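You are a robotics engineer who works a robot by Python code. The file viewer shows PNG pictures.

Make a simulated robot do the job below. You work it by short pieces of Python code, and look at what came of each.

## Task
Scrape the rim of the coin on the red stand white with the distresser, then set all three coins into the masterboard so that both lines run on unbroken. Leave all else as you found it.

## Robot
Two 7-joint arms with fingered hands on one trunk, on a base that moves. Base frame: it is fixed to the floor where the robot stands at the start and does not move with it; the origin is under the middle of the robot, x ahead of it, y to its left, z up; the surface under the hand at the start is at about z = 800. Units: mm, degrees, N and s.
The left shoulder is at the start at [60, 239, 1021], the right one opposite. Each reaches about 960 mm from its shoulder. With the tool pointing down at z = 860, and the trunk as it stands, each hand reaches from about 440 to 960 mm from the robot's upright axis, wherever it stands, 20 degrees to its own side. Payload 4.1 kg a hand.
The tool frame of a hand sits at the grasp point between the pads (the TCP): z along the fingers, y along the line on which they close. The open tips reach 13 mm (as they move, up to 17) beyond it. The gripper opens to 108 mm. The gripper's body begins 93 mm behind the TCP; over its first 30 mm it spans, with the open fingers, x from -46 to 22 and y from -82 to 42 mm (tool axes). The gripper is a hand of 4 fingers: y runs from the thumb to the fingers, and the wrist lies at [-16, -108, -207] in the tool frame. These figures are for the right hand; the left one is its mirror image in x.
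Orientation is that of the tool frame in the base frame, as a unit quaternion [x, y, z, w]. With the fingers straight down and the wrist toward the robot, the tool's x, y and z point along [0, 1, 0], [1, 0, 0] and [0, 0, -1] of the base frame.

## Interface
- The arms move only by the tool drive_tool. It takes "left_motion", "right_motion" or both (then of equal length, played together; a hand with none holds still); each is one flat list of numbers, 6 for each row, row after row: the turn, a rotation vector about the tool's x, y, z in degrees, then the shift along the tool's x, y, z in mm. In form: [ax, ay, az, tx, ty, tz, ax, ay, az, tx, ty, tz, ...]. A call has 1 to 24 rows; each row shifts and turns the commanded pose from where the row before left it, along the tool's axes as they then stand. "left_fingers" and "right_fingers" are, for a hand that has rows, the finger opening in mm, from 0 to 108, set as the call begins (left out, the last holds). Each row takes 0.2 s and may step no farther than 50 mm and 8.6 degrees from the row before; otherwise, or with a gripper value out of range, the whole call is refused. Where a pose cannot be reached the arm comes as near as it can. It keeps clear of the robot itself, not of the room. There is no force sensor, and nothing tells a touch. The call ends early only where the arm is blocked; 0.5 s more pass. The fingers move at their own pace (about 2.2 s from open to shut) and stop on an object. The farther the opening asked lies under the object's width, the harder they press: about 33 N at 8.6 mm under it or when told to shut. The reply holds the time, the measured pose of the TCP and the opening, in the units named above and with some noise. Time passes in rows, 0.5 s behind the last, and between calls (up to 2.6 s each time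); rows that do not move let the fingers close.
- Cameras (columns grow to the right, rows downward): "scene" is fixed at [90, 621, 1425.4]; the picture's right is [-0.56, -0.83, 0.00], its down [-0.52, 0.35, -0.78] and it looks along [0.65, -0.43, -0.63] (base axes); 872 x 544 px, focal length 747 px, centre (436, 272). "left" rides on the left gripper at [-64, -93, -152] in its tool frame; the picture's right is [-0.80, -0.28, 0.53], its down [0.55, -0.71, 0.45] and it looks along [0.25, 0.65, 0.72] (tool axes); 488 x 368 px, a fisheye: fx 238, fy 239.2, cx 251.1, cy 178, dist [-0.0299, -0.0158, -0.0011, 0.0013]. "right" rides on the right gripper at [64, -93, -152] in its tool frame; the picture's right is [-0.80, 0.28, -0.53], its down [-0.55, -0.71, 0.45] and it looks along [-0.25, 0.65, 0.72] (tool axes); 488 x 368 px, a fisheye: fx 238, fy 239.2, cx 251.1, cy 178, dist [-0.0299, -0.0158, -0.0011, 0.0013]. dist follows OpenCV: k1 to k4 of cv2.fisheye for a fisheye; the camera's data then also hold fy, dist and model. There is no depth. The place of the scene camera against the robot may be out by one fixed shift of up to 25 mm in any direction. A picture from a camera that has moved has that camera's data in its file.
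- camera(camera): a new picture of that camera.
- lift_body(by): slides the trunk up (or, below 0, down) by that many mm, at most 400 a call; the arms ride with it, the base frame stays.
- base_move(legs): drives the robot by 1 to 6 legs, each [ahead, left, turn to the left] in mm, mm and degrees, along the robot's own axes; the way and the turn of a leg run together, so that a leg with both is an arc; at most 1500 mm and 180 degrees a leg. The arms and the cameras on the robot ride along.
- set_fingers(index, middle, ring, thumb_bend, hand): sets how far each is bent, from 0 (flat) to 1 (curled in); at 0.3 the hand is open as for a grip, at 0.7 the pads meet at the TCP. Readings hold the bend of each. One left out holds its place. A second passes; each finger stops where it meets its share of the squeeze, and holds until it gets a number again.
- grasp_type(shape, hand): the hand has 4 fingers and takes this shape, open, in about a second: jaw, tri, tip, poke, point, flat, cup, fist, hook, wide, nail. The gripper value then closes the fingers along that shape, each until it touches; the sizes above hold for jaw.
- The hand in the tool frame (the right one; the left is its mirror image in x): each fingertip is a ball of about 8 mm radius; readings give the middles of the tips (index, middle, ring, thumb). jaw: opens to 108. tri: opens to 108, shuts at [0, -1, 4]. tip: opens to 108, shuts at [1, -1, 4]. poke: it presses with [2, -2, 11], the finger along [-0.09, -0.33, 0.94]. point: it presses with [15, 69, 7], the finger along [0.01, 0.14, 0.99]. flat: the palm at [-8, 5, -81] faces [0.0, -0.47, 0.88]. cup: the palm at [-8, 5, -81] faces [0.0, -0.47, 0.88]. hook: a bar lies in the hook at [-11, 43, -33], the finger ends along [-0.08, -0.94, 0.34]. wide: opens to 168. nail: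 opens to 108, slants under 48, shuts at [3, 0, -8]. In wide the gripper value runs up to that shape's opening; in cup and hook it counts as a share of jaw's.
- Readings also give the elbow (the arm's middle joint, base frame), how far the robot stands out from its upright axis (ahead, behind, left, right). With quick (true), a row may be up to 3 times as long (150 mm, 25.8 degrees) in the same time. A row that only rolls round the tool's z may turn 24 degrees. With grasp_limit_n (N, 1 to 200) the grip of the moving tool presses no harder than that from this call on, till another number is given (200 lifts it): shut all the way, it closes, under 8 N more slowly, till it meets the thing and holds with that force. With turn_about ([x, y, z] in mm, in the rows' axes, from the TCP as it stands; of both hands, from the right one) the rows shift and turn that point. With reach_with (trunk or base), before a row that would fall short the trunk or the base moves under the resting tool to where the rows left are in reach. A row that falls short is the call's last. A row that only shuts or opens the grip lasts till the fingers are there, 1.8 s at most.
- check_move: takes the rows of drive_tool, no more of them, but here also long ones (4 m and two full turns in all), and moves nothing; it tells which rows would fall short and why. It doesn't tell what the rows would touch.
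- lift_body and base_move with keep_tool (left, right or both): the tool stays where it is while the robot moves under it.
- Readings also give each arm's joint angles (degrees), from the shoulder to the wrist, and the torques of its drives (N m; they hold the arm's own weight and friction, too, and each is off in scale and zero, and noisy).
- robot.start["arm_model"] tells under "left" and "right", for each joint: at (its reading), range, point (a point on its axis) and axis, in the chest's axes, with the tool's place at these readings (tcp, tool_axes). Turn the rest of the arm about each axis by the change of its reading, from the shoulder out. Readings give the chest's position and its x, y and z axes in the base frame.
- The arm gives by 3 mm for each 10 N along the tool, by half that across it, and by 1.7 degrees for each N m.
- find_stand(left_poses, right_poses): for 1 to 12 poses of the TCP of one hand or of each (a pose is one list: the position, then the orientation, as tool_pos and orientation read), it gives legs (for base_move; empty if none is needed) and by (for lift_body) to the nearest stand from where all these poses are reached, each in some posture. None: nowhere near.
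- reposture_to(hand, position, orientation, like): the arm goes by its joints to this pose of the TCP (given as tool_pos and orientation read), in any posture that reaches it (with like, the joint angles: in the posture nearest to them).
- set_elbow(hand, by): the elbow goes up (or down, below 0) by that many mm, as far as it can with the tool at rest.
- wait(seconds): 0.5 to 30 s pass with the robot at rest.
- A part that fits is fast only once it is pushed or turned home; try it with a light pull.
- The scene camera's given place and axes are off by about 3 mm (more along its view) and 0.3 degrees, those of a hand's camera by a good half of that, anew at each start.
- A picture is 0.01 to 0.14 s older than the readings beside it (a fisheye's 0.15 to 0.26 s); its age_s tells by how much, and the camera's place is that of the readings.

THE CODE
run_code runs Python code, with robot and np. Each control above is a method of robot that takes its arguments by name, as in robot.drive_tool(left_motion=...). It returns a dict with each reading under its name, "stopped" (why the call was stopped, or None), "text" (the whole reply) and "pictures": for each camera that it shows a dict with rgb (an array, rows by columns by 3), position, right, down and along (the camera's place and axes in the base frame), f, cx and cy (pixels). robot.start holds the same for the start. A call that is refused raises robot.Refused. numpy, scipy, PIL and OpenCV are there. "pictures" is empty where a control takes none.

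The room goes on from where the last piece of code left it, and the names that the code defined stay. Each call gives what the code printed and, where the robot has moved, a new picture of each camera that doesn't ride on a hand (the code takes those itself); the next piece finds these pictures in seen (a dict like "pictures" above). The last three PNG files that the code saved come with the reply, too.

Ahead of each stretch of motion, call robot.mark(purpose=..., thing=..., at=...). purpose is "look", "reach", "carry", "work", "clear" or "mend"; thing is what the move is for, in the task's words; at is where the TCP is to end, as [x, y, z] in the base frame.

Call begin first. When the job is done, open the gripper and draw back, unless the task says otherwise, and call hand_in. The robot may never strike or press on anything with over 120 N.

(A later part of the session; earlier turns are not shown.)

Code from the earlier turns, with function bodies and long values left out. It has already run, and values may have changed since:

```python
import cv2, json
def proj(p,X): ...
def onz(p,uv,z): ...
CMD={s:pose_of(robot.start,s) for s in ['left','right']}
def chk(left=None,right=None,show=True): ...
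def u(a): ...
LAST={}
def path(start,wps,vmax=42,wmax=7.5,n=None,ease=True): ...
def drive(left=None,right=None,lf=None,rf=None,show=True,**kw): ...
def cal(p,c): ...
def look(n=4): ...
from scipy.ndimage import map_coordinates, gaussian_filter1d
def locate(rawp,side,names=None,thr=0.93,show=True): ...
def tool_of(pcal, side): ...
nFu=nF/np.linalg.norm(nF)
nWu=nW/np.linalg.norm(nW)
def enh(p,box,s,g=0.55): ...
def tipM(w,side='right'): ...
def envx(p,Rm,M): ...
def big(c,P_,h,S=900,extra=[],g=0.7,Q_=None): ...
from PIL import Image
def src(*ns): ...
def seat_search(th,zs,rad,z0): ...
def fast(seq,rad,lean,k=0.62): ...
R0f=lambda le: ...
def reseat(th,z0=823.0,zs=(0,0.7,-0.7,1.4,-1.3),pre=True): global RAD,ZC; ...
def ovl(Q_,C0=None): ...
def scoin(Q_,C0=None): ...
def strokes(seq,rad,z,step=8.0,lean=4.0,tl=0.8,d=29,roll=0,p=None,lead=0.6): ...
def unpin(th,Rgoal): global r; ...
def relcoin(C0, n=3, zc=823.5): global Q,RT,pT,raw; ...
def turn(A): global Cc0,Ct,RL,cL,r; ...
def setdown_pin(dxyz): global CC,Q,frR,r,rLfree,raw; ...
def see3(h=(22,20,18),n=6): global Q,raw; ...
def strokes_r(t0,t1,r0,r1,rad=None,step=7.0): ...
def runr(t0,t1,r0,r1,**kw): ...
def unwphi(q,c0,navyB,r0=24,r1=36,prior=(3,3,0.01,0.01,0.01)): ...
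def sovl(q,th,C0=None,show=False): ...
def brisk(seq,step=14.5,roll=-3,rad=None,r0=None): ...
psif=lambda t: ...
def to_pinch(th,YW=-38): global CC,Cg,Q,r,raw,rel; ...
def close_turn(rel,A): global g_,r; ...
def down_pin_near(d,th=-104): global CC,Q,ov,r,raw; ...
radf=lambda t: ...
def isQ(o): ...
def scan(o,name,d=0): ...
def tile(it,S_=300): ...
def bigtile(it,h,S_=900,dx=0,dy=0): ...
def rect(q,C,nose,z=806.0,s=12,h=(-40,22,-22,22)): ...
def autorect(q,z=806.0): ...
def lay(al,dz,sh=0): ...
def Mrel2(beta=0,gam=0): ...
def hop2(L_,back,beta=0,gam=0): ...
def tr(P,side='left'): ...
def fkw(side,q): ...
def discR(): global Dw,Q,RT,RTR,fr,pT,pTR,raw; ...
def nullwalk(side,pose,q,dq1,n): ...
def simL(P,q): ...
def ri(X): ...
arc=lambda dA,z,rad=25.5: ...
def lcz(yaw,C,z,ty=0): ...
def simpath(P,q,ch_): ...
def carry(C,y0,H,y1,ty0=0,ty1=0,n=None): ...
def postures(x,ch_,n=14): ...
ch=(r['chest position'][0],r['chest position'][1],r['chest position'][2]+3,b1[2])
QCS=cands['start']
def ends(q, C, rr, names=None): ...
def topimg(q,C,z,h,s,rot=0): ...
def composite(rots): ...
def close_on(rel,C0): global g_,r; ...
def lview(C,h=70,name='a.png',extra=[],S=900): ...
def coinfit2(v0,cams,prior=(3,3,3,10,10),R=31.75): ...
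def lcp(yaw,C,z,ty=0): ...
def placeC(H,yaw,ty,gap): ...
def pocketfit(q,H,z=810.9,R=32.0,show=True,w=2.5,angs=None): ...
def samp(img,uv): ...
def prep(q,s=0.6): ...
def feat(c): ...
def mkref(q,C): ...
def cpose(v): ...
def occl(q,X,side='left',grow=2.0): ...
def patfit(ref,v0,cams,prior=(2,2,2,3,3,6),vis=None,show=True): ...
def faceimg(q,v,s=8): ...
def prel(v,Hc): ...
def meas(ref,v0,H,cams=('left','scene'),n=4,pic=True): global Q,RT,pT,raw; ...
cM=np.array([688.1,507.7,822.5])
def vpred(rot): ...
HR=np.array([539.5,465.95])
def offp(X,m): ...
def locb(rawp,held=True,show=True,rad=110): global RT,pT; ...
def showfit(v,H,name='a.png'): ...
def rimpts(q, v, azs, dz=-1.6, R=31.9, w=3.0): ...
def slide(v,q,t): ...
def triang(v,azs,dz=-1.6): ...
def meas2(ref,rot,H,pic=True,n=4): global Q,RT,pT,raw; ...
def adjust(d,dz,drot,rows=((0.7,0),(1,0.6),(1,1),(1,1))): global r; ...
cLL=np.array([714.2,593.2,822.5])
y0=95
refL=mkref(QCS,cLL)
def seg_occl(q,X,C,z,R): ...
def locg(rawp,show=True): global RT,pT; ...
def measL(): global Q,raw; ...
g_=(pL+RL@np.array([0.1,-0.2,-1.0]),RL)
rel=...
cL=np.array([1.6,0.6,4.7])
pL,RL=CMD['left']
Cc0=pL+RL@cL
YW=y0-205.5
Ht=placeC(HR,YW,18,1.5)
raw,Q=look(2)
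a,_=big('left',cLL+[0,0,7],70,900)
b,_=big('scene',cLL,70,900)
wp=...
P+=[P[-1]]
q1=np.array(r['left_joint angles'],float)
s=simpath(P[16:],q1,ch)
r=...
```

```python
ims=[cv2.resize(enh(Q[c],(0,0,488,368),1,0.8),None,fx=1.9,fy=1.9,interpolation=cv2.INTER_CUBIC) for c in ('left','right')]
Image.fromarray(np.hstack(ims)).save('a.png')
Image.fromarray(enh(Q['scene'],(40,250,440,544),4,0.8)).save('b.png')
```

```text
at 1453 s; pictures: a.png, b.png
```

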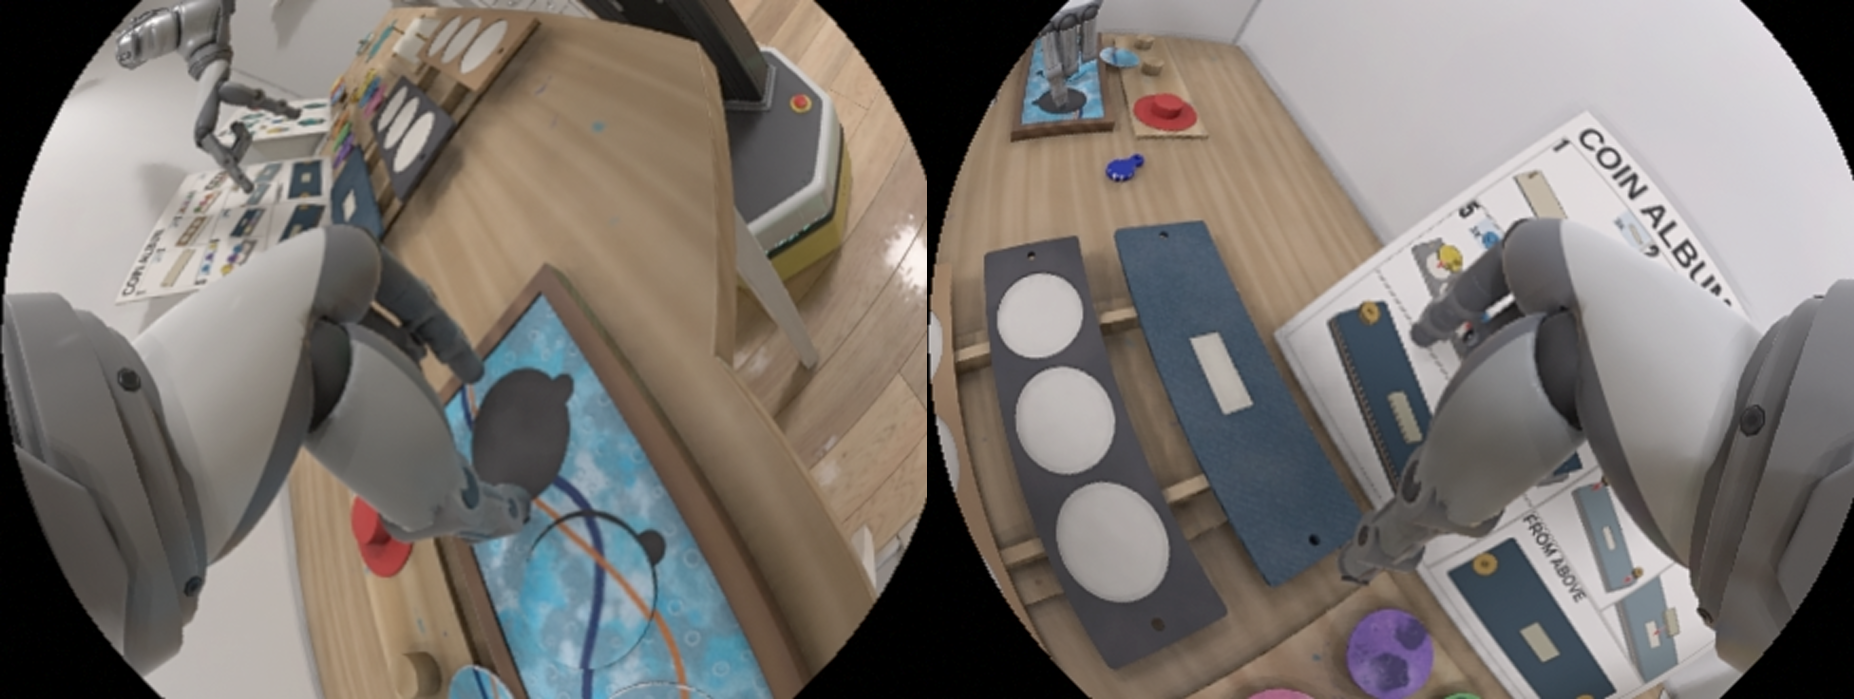

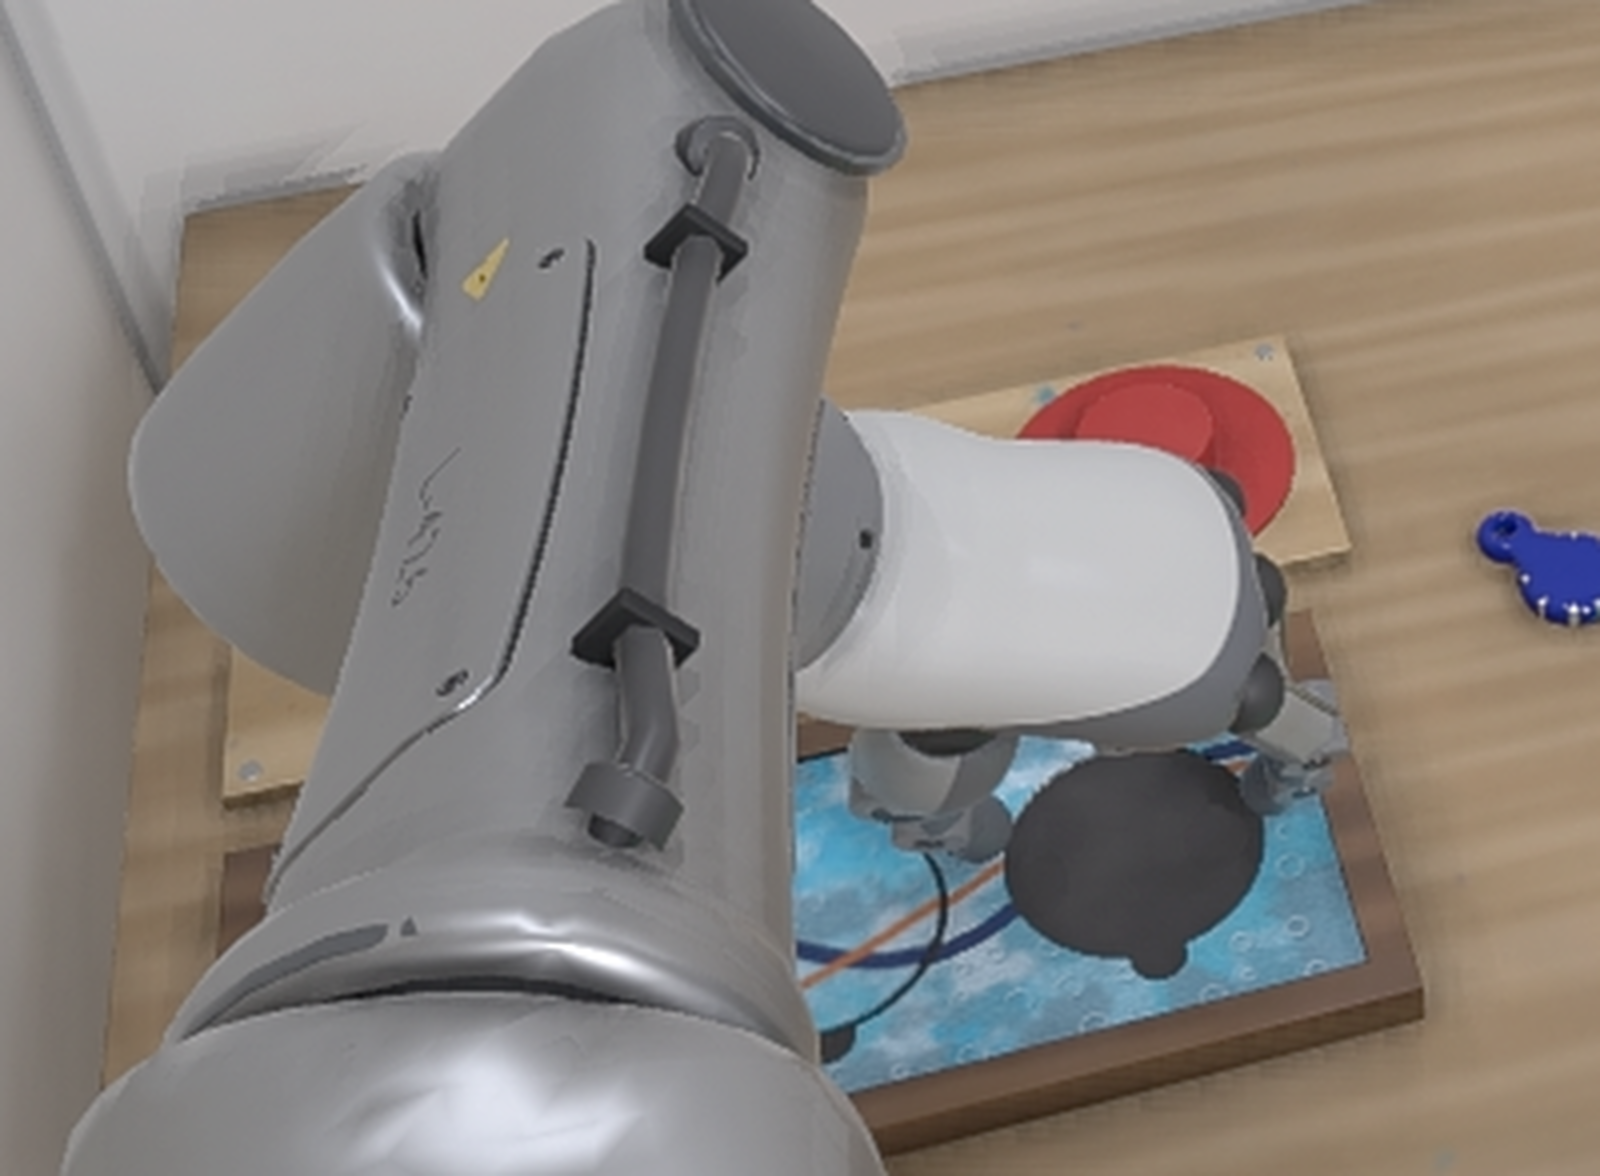

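```python
Q['right']=locate(raw['right'],'right'); Q['left']=locb(raw['left'],held=False)
X=onz(Q['right'],((1120-927)/1.9,57/1.9),810)[0]; print(X,X@nWu,X@nFu)
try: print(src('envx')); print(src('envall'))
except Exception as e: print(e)
a,_=big('right',X,30,900); b,_=big('left',X,60,900); Image.fromarray(np.hstack([a,b])).save('a.png')
im,_,_=topimg(QCS,[650,550],806,(110,80),5); Image.fromarray(np.clip(im,0,255).astype(np.uint8)).save('b.png'); print(np.array([650,550,0])@nWu,np.array([650,550,0])@nFu)
```

```text
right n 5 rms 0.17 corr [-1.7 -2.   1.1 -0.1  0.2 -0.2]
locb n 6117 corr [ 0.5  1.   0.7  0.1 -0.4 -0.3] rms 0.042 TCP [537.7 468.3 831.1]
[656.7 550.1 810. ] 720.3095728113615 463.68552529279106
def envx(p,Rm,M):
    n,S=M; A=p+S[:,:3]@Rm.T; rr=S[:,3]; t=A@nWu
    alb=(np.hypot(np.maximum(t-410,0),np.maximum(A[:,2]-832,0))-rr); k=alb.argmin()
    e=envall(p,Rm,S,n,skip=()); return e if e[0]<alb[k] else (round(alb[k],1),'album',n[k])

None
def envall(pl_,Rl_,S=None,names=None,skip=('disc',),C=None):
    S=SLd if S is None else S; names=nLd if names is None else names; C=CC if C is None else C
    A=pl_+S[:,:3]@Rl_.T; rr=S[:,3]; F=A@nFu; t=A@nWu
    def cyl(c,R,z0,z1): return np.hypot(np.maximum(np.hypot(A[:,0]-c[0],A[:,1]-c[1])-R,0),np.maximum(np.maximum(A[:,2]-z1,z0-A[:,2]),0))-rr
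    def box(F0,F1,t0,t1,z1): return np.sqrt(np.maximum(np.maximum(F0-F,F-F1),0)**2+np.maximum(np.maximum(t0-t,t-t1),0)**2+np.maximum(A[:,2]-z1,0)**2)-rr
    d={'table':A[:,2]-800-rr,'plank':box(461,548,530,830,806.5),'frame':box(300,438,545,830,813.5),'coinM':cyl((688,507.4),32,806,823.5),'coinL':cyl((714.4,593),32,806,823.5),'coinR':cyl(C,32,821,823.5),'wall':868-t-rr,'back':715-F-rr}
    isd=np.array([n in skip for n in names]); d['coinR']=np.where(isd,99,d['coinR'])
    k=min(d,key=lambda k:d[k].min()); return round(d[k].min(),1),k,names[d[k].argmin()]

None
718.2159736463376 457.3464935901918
at 1453 s; pictures: a.png, b.png
```

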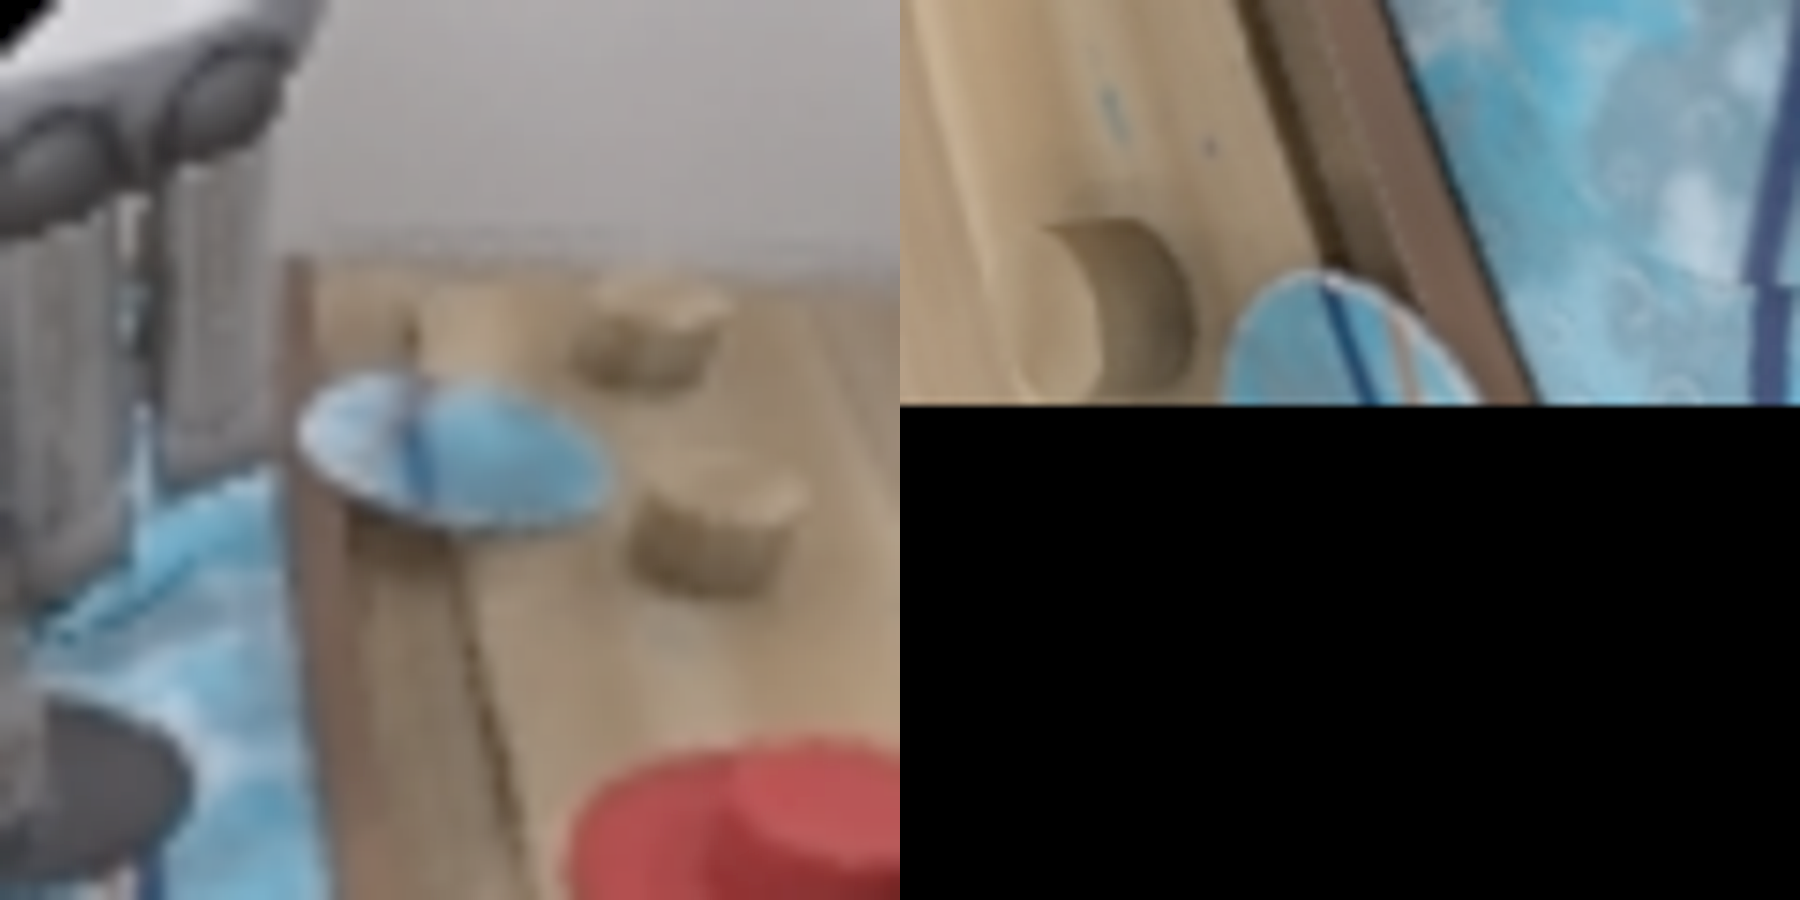

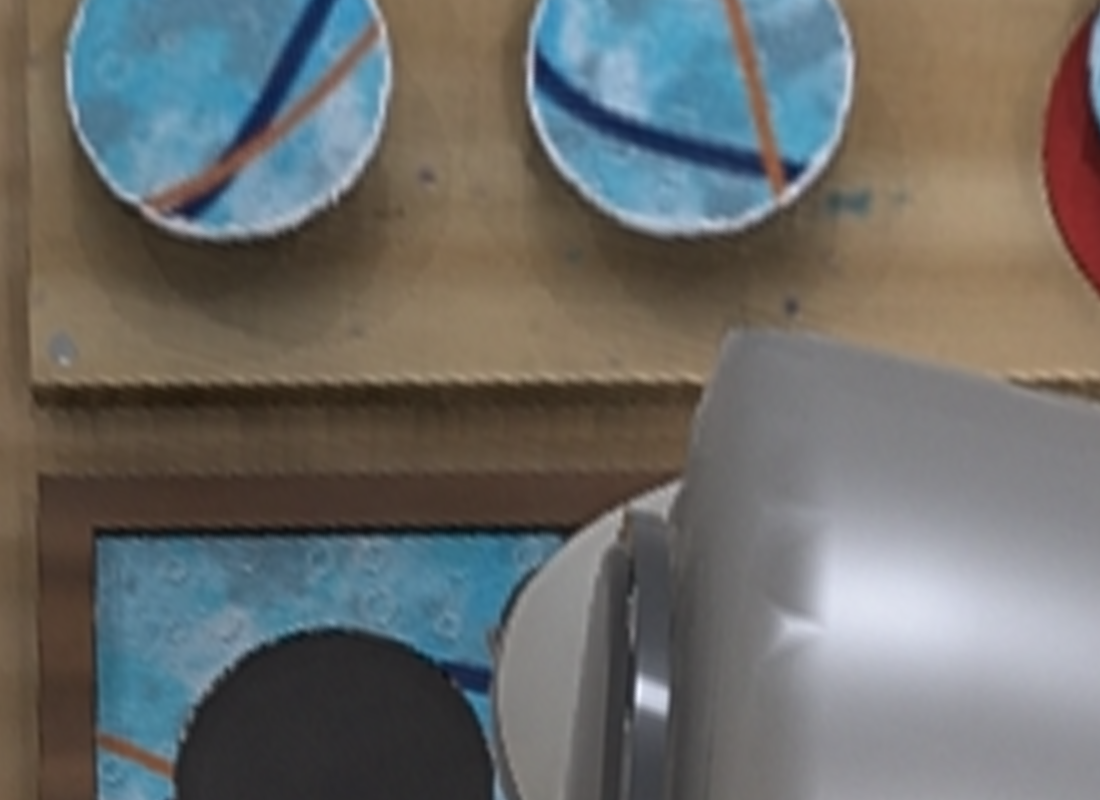

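```python
CF=np.array([656.7,550.1,811.0]); cL=np.array([1.7,0,4.2]); YP=72.7
wp=[lcp(YW+8,Ht,842,17.5),lcp(-45,[580,495],848,15),lcp(20,[625,530],846,11),lcp(YP-6,CF,836,9),lcp(YP,CF,826,9)]
P=path(CMD['left'],wp,vmax=25,wmax=8.0); P+=[P[-1]]
s=simpath(P,np.array(r['left_joint angles'],float),ch); print(len(P),tr(P),s); print([envx(*x,tipM(75,'left')) for x in P[::4]])
assert tr(P)=='OK' and s[1]>110
robot.mark(purpose='mend',thing='coin from the left stand, fallen across the gap between frame and plank',at=lcp(YP,CF,815,9)[0].round(1).tolist())
r=drive(left=P,lf=75)
raw,Q=look(4); Q['left']=locate(raw['left'],'left'); Q['right']=locate(raw['right'],'right'); pT,RT=tool_of(Q['left'],'left'); print(pT)
a,_=big('left',CF,90,900); b,_=big('scene',CF,70,900); Image.fromarray(np.hstack([a,b])).save('a.png')
```

```text
26 OK (np.float64(0.2), 149, 20, 19, array([  95. ,   61.2, -106. ,   93.2,   72.5,  -87.5,  113.9]))
[(np.float64(12.5), 'frame', 'thumb'), (np.float64(25.5), 'frame', 'thumb'), (np.float64(27.2), 'frame', 'thumb'), (np.float64(21.1), 'coinM', 'index'), (np.float64(16.7), 'coinM', 'index'), (np.float64(13.1), 'coinL', 'index'), (np.float64(2.8), 'coinL', 'index')]
t 1459.2 stopped None chest [19.3, 48.6, 1020.3]
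left [660.4 548.1 831.1] err [ 1.5 -1.2  1.2] rot [-0.3  0.1 -0.1] w 78.2 tips [[-0.5, 44.7, 5.6], [8.5, -4.8, -51.2], [27.0, -7.2, -59.9], [5.2, -45.0, 3.1]] bend [0.42, 0.93, 0.95, 0.41] 
   q [94.9, 61.9, -104.4, 94.3, 72.1, -88.8, 114.0] tau [23.75, 5.8, 10.81, -3.37, -1.42, -0.54, 0.16]
left n 3 rms 0.07 corr [-0.6  0.9 -0.4 -0.1 -0.   0.3]
right n 5 rms 0.16 corr [-1.7 -1.6  0.7 -0.1  0.2 -0.2]
[659.6 548.6 830.3]
at 1459 s; pictures: scene, a.png
```

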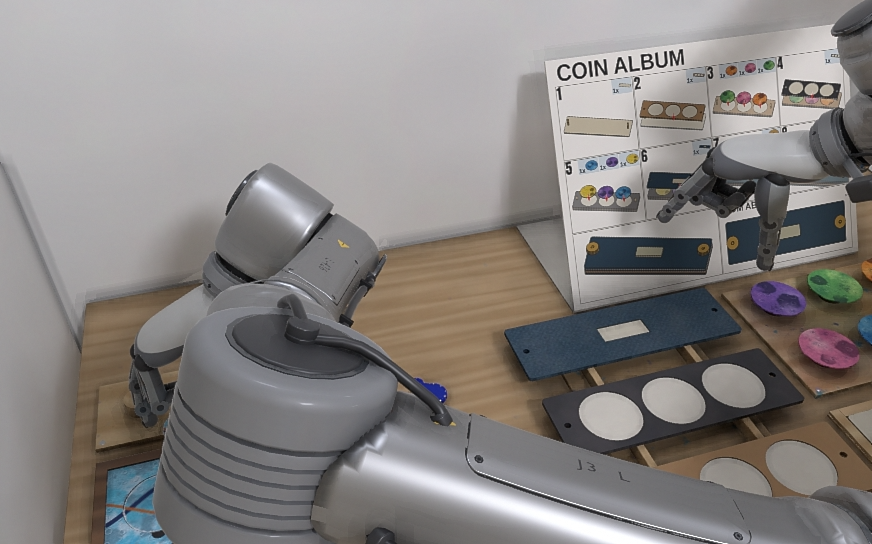

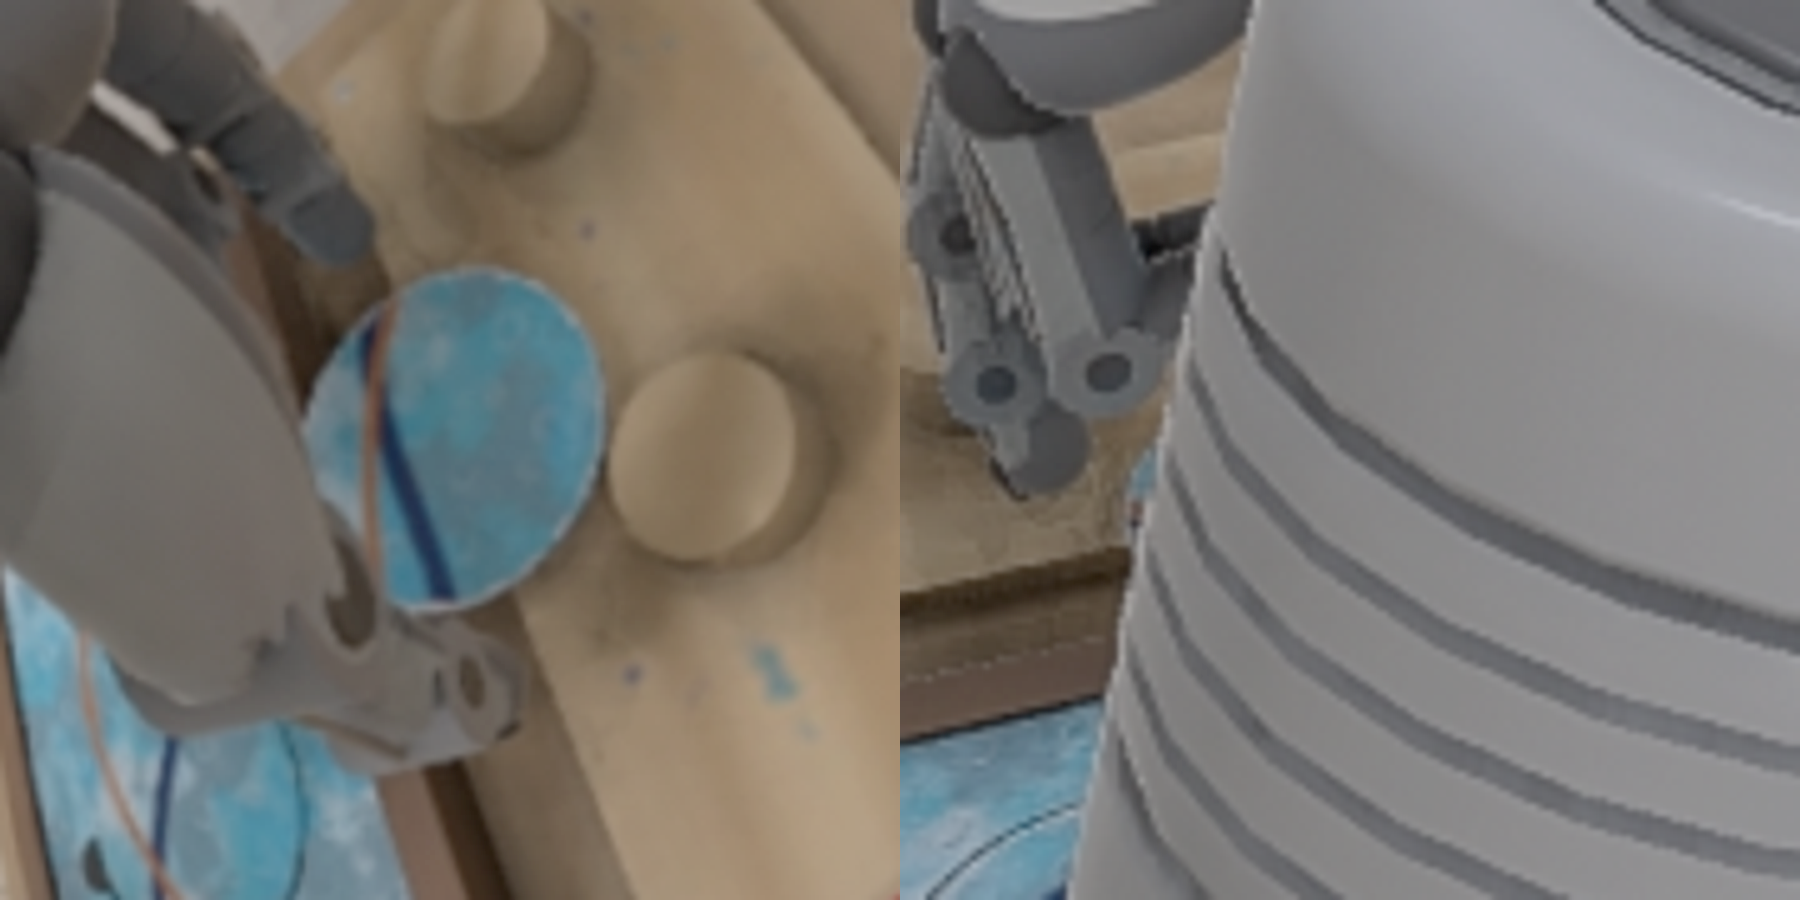

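```python
PG2=np.array([a*nWu+b*nFu+[0,0,806] for a in np.arange(620,815,0.9) for b in np.arange(464,545,0.9)])
for C_ in (cLL,cM):
    for z in (823,815,807): PG2=PG2[~seg_occl(QCS,PG2,C_,z,36 if z>820 else 16)]
def locb2(rawp,show=True):
    # static features + board pattern
    p=cal(rawp,'left'); q0=locate(rawp,'left',show=show); global pT,RT
    p1,_=tool_of(q0,'left'); q=locb(rawp,held=False,show=show)
    if show: print('TCP by features',p1.round(1),'by board',pT.round(1),'read',LAST['r']['left_tool_pos'],'cmd',CMD['left'][0].round(1))
    return q0,q
qa,qb=locb2(raw['left'])
def edgeF(q,t0,t1,F0,z,w=5):
    Fs=np.arange(F0-w,F0+w,0.1); ts=np.arange(t0,t1,0.5); X=(Fs[:,None,None]*nFu+ts[None,:,None]*nWu+[0,0,z]).reshape(-1,3)
    im=samp(prep(q,0.3),proj(q,X)).reshape(len(Fs),len(ts),3).mean(1); g=gaussian_filter1d(im.sum(1),4,order=1,mode='nearest'); return Fs[g.argmax()].round(1),g.max().round(1),Fs[g.argmin()].round(1),g.min().round(1)
for q in (qa,qb):
    print('plank edge',edgeF(q,630,675,461,806),'frame outer',edgeF(q,630,665,438,813.3),'frame inner',edgeF(q,630,660,427,813.3))
print('scene',edgeF(QCS,740,800,461,806),edgeF(QCS,740,800,438,813.3),edgeF(QCS,740,800,427,813.3))
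FE_=438.0
def lean(t,F,rot):
    # bottom face on the plank at its far edge and on the frame's outer edge
    a=0.13
    for i in range(6): a=np.arctan2(7.3,F+31.75*np.cos(a)-FE_)
    n=np.sin(a)*nFu+[0,0,np.cos(a)]; c=t*nWu+F*nFu+[0,0,806+31.75*np.sin(a)]+2.0*n; return np.r_[c,(np.degrees(a)*np.cross([0,0,1],nFu))[:2],rot]
def leanfit(t,F,rot):
    v=lean(t,F,rot)
    for i in range(3):
        v=patfit(refL,v,('left',),prior=(4,4,0.02,0.05,0.05,8),show=False); v=lean(v[:3]@nWu,v[:3]@nFu-0.26,v[5])
    cm=v[:3]-cpose(v)[:,2]; print('coin',v.round(1),'t %.1f F %.1f z mid %.1f'%(cm@nWu,cm@nFu,cm[2]),'rel',((cm-pT)@RT).round(1)); return v
for q in (qb,qa):
    Q['left']=q; pT,RT=tool_of(q,'left'); v=leanfit(720,463,-40)
B=cpose(v); ring=np.array([v[:3]+31.75*(B@u(a)) for a in range(0,360,6)])
E=np.array([t_*nWu+F_*nFu+[0,0,z_] for t_ in range(630,780,4) for F_,z_ in ((461,806),(438,813.3))])
a,_=big('left',CF,90,900,[(ring,(0,255,0)),(E,(255,0,0))]); b,_=big('right',CF,30,900,[(ring,(0,255,0)),(E,(255,0,0))]); Image.fromarray(np.hstack([a,b])).save('a.png')
```

```text
left n 3 rms 0.07 corr [-0.6  0.9 -0.4 -0.1 -0.   0.3]
locb n 2801 corr [-0.6  1.6 -0.5  0.  -0.1  0.1] rms 0.027 TCP [659.2 548.6 830.3]
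TCP by features [659.6 548.6 830.3] by board [659.2 548.6 830.3] read [660.4, 548.1, 831.1] cmd [658.9 549.3 829.9]
plank edge (np.float64(462.1), np.float32(5.8), np.float64(459.8), np.float32(-0.3)) frame outer (np.float64(434.8), np.float32(0.1), np.float64(437.8), np.float32(-6.2)) frame inner (np.float64(429.8), np.float32(0.3), np.float64(427.1), np.float32(-4.3))
plank edge (np.float64(462.0), np.float32(5.8), np.float64(459.7), np.float32(-0.3)) frame outer (np.float64(434.8), np.float32(0.1), np.float64(437.8), np.float32(-6.2)) frame inner (np.float64(429.9), np.float32(0.3), np.float64(427.2), np.float32(-4.3))
scene (np.float64(460.7), np.float32(11.7), np.float64(456.4), np.float32(-2.0)) (np.float64(436.3), np.float32(3.0), np.float64(433.5), np.float32(-0.1)) (np.float64(425.9), np.float32(5.8), np.float64(423.8), np.float32(-12.0))
coin [657.6 554.  812.    2.2   7.  -61.5] t 724.3 F 463.2 z mid 811.1 rel [ 0.3  4.4 19.6]
coin [657.8 554.1 812.    2.2   7.  -61.7] t 724.4 F 463.5 z mid 811.0 rel [ 0.3  4.4 19.6]
at 1459 s; pictures: a.png
```

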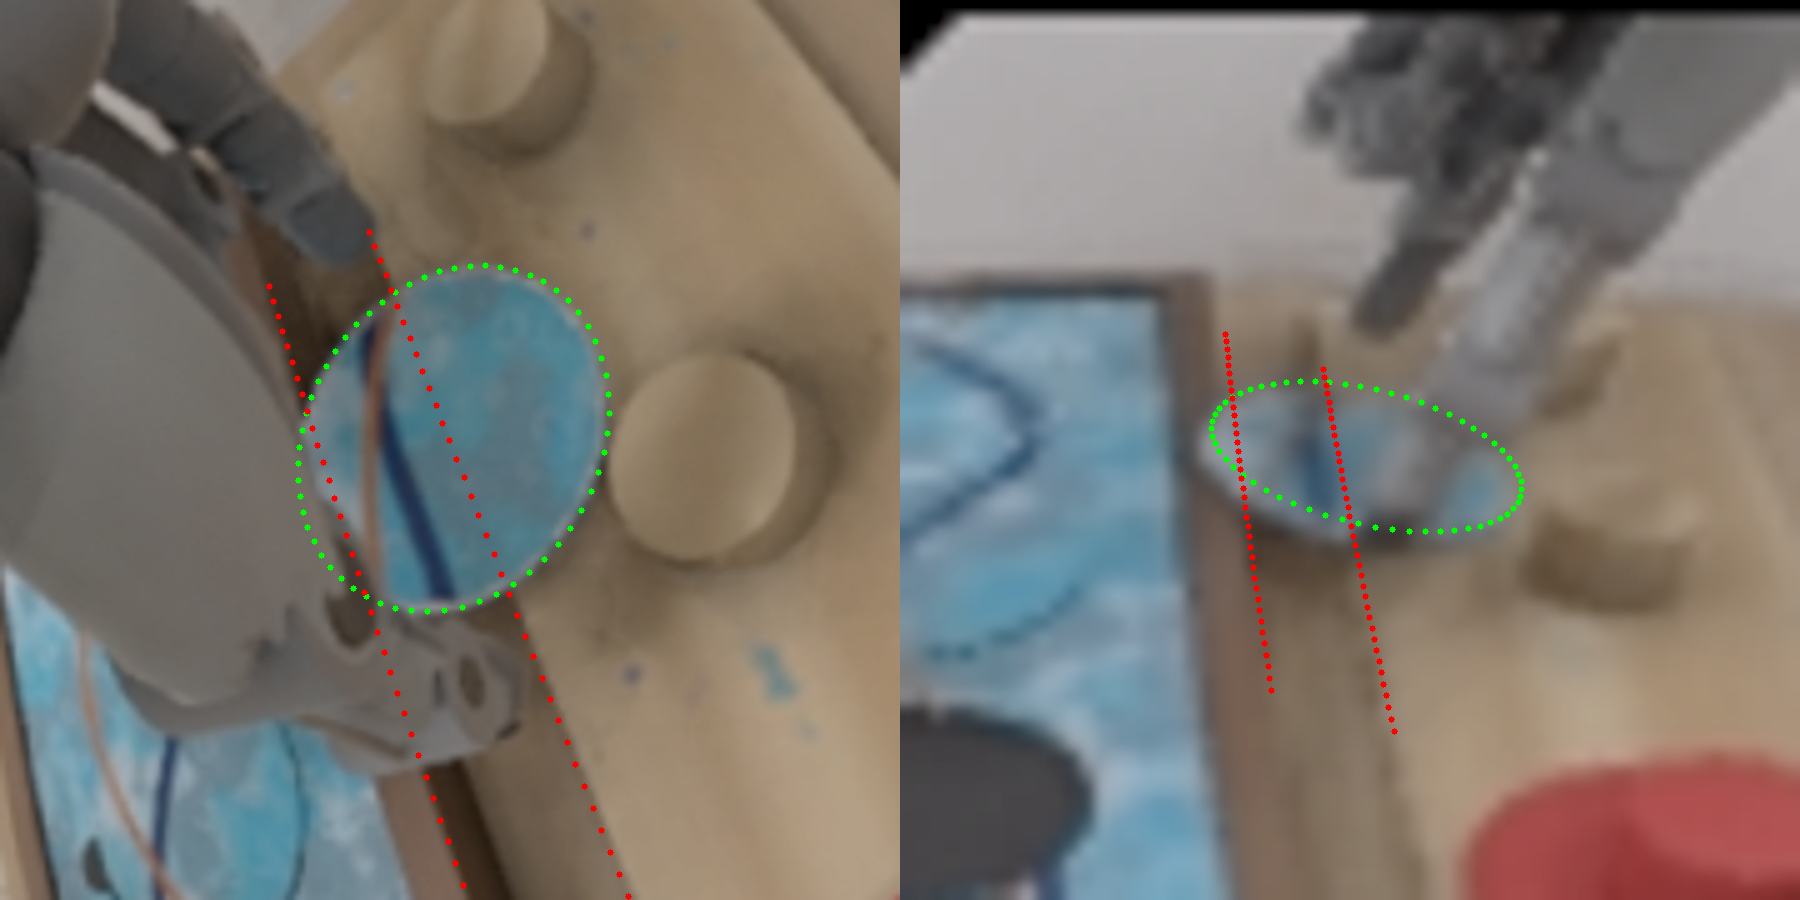

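```python
YP=76.0; eo=np.array([0.5,-0.7,0.4])   # actual minus commanded
def ltf(t,F,z,ty=9): p,Rm=lcp(YP,t*nWu+F*nFu,z,ty); return p-eo,Rm
cL=np.array([1.9,-0.3,4.2])
P=[ltf(722.5,463,823.5),ltf(724.3,463,820),ltf(724.3,463,817),ltf(724.3,463,815.8),ltf(724.3,463,815.6)]
r=drive(left=P,grasp_limit_n=3,show=False)
raw,Q=look(3); qa,qb=locb2(raw['left']); Q['left']=qb; v=leanfit(724.3,463.2,-61.6)
tf=np.array(r['left_fingertips']); print([((pT+RT@tf[i])@nWu).round(1) for i in (0,3)],[((pT+RT@tf[i])@nFu).round(1) for i in (0,3)],[(pT+RT@tf[i])[2].round(1) for i in (0,3)])
a,_=big('left',CF,80,900); b,_=big('right',CF,30,900); Image.fromarray(np.hstack([a,b])).save('a.png')
```

```text
left n 3 rms 0.06 corr [-0.4  0.2 -1.  -0.1  0.   0. ]
locb n 2726 corr [ 0.4  0.3 -1.  -0.1 -0.1 -0. ] rms 0.028 TCP [658.5 553.5 819.7]
TCP by features [658.5 553.7 819.9] by board [658.5 553.5 819.7] read [658.2, 554.0, 818.8] cmd [659.2 554.4 819.1]
coin [657.5 553.9 812.    2.2   7.  -61.4] t 724.2 F 463.3 z mid 811.1 rel [-0.2 -0.1  8.7]
[np.float64(768.8), np.float64(678.9)] [np.float64(461.4), np.float64(461.4)] [np.float64(815.0), np.float64(816.5)]
at 1460 s; pictures: scene, a.png
```

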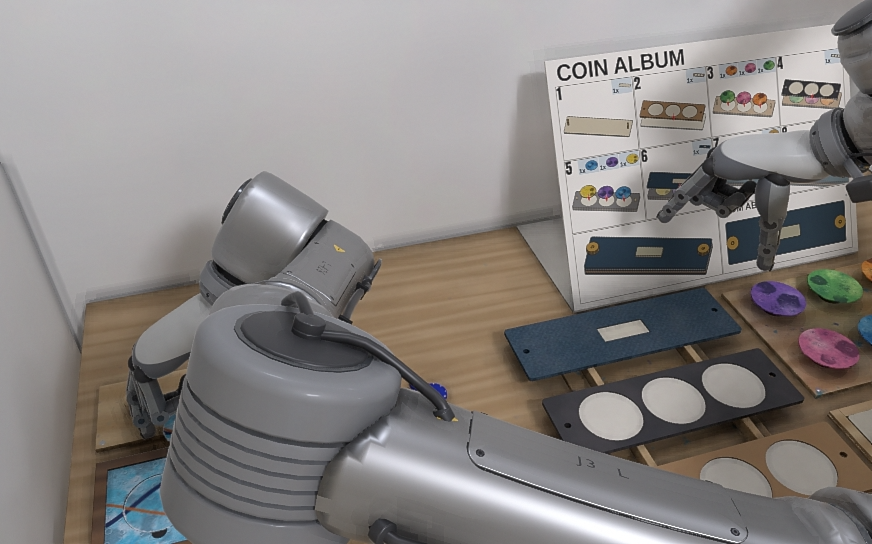

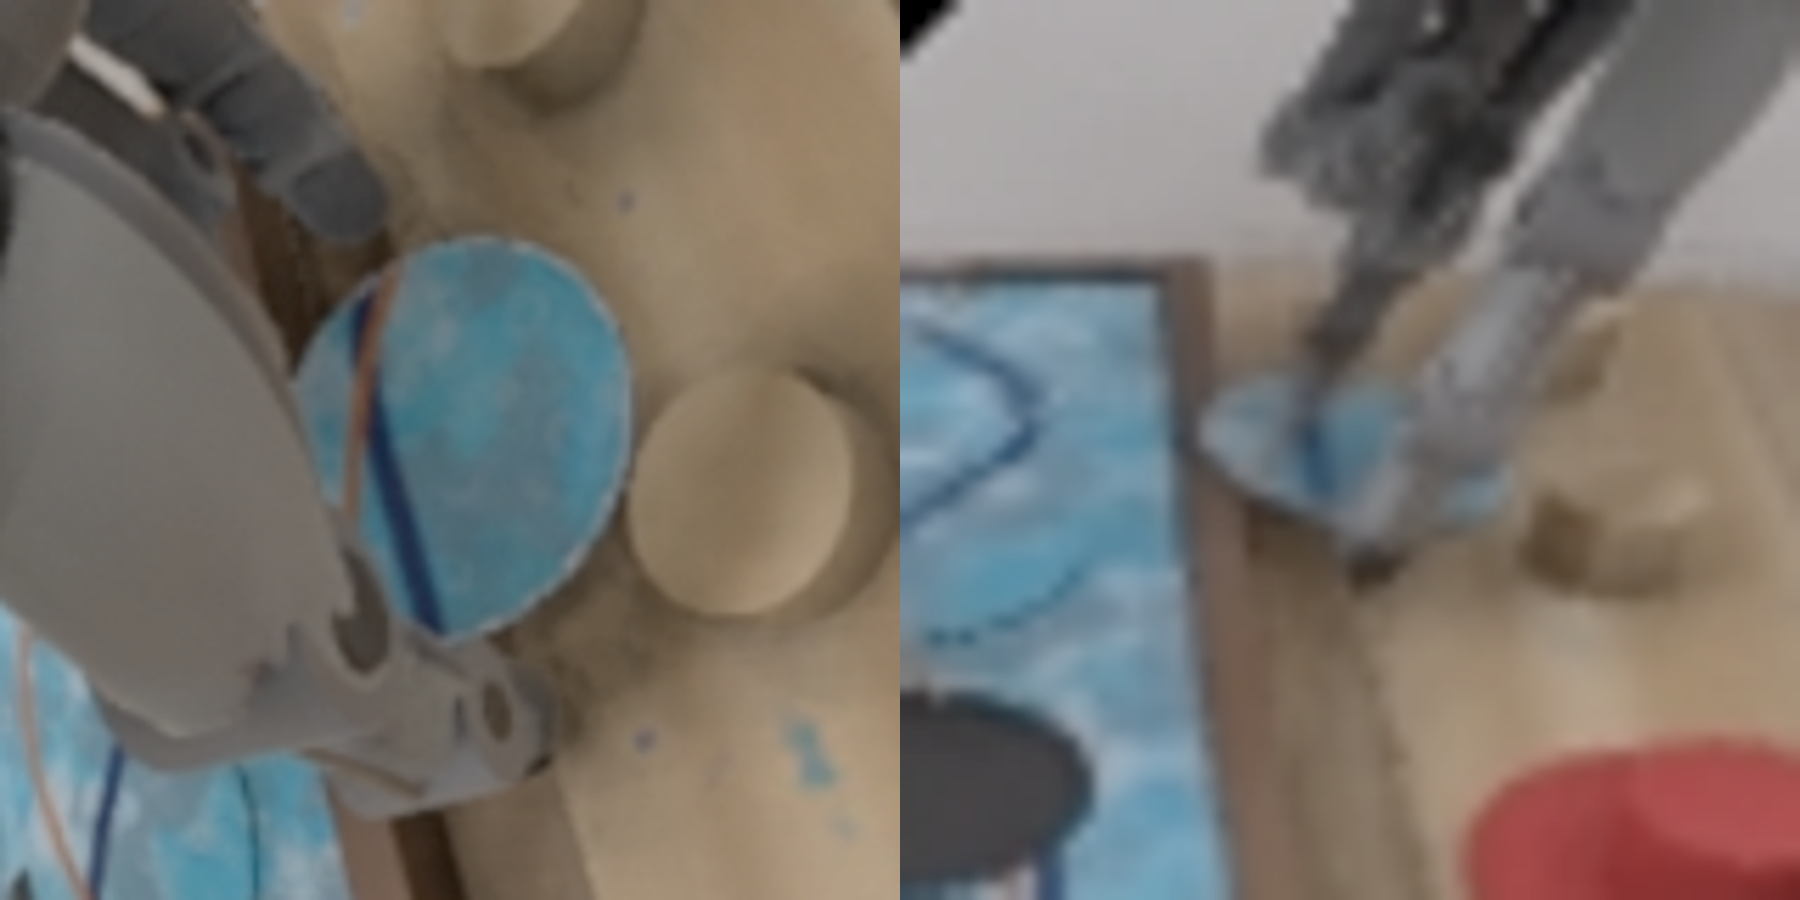

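```python
pL,RL=CMD['left']; g0=pL+2.7*nFu+0.3*nWu+[0,0,-0.6]
r=drive(left=[(g0,RL)]*6,lf=54,grasp_limit_n=3,show=False); w0=r['left_gripper_width']; print(w0,r['left_fingertips'])
if 56<w0<64.5:
    robot.mark(purpose='mend',thing='coin from the left stand, slid over the gap',at=(g0-13*nFu).round(1).tolist())
    r=drive(left=[(g0-f*nFu+[0,0,0.05*f],RL) for f in (1,3,5.5,8,10.5,12.3,13)],show=False); print(r['left_gripper_width'])
    pL,RL=CMD['left']; r=drive(left=[(pL,RL)]*3,lf=72,show=False); print(r['left_gripper_width'])
raw,Q=look(3); qa,qb=locb2(raw['left']); Q['left']=qb; v=leanfit(724.3,452,-61.6)
tf=np.array(r['left_fingertips']); print([((pT+RT@tf[i])@nWu).round(1) for i in (0,3)],[((pT+RT@tf[i])@nFu).round(1) for i in (0,3)],[(pT+RT@tf[i])[2].round(1) for i in (0,3)])
B=cpose(v); ring=np.array([v[:3]+31.75*(B@u(a)) for a in range(0,360,6)])
a,_=big('left',v[:3],80,900,[(ring,(0,255,0))]); b,_=big('right',CF,30,900); Image.fromarray(np.hstack([a,b])).save('a.png')
```

```text
61.3 [[0.5, 35.8, 5.0], [8.7, -3.7, -56.6], [26.5, -5.8, -65.5], [4.5, -37.6, 3.1]]
56.3
72.3
left n 3 rms 0.06 corr [ 0.   1.  -0.9 -0.2  0.1  0. ]
locb n 3029 corr [ 0.6  1.2 -1.1 -0.1 -0.1 -0. ] rms 0.027 TCP [648.8 556.9 819.3]
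TCP by features [648.8 557.1 819.3] by board [648.8 556.9 819.3] read [648.6, 558.8, 819.6] cmd [649.5 557.8 819.1]
coin [647.8 557.1 812.9   2.7   8.6 -61. ] t 724.4 F 453.0 z mid 811.9 rel [ 0.  -0.1  7.5]
[np.float64(768.4), np.float64(680.4)] [np.float64(450.9), np.float64(451.0)] [np.float64(815.7), np.float64(816.6)]
at 1465 s; pictures: scene, a.png
```

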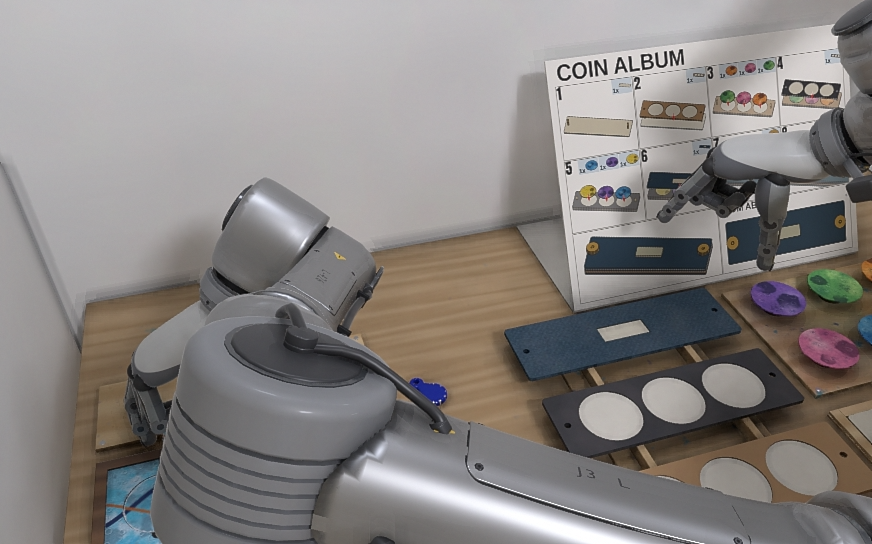

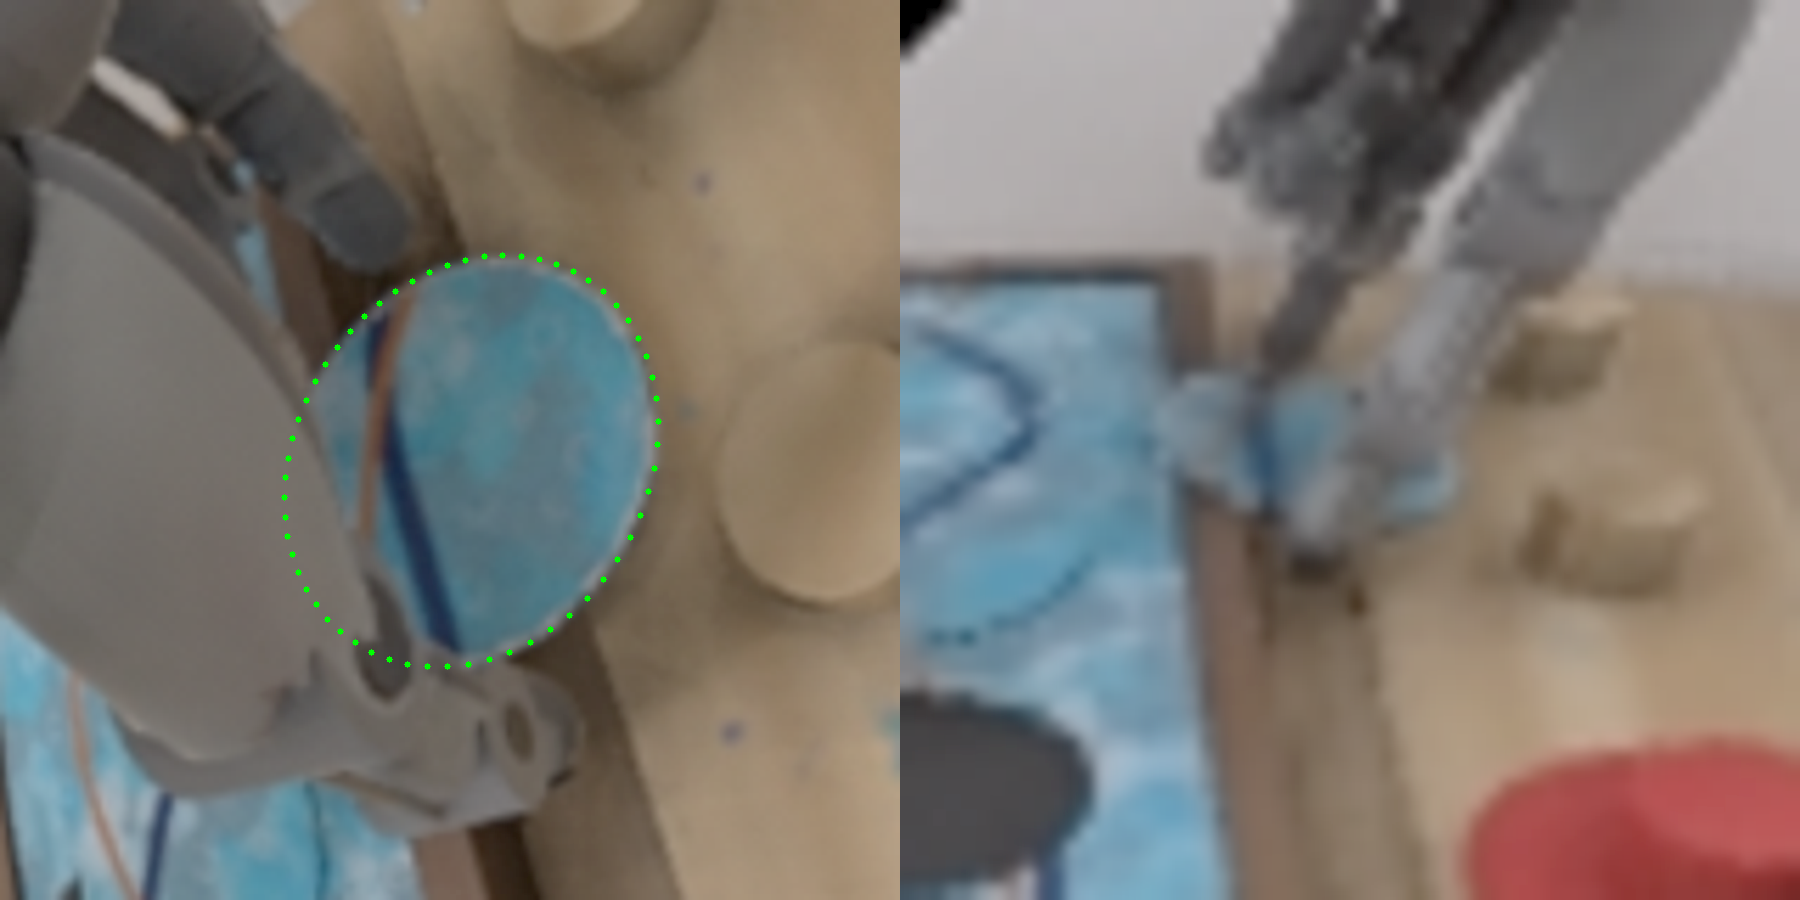

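```python
def measF(F0=453):
    global raw,Q,v
    raw,Q=look(4); qa,qb=locb2(raw['left']); Q['left']=qb; v=leanfit(724.4,F0,-61); r=LAST['r']; tf=np.array(r['left_fingertips']); n=cpose(v)[:,2]; cm=v[:3]-n
    print('tips',tf[0],tf[3],'above coin plane',[((pT+RT@tf[i]-cm)@n).round(1) for i in (0,3)],'w',r['left_gripper_width'])
    a,_=big('left',v[:3],75,900); b,_=big('right',CF,30,900); Image.fromarray(np.hstack([a,b])).save('a.png'); return (cm-pT)@RT
pL,RL=CMD['left']; d=RL@np.array([-1.9,0.1,3.2])
robot.mark(purpose='reach',thing='coin from the left stand, over the gap',at=(pL+d).round(1).tolist())
r=drive(left=[(pL+d*f,RL) for f in (0.5,1,1)],show=False); rel=measF()
```

```text
left n 3 rms 0.09 corr [-1.1  1.4 -1.1 -0.3 -0.1  0.1]
locb n 3007 corr [-0.9  2.5 -1.3 -0.1 -0.2  0. ] rms 0.028 TCP [649.9 557.2 816.7]
TCP by features [650.3 557.5 816.8] by board [649.9 557.2 816.7] read [650.0, 558.2, 815.0] cmd [650.8 557.6 815.7]
coin [647.9 557.1 812.9   2.7   8.6 -60.7] t 724.4 F 453.1 z mid 811.9 rel [ 1.3 -0.7  5. ]
tips [ 0.  44.   4.5] [  5.4 -43.8   2.7] above coin plane [np.float64(1.0), np.float64(1.9)] w 72.3
at 1466 s; pictures: scene, a.png
```

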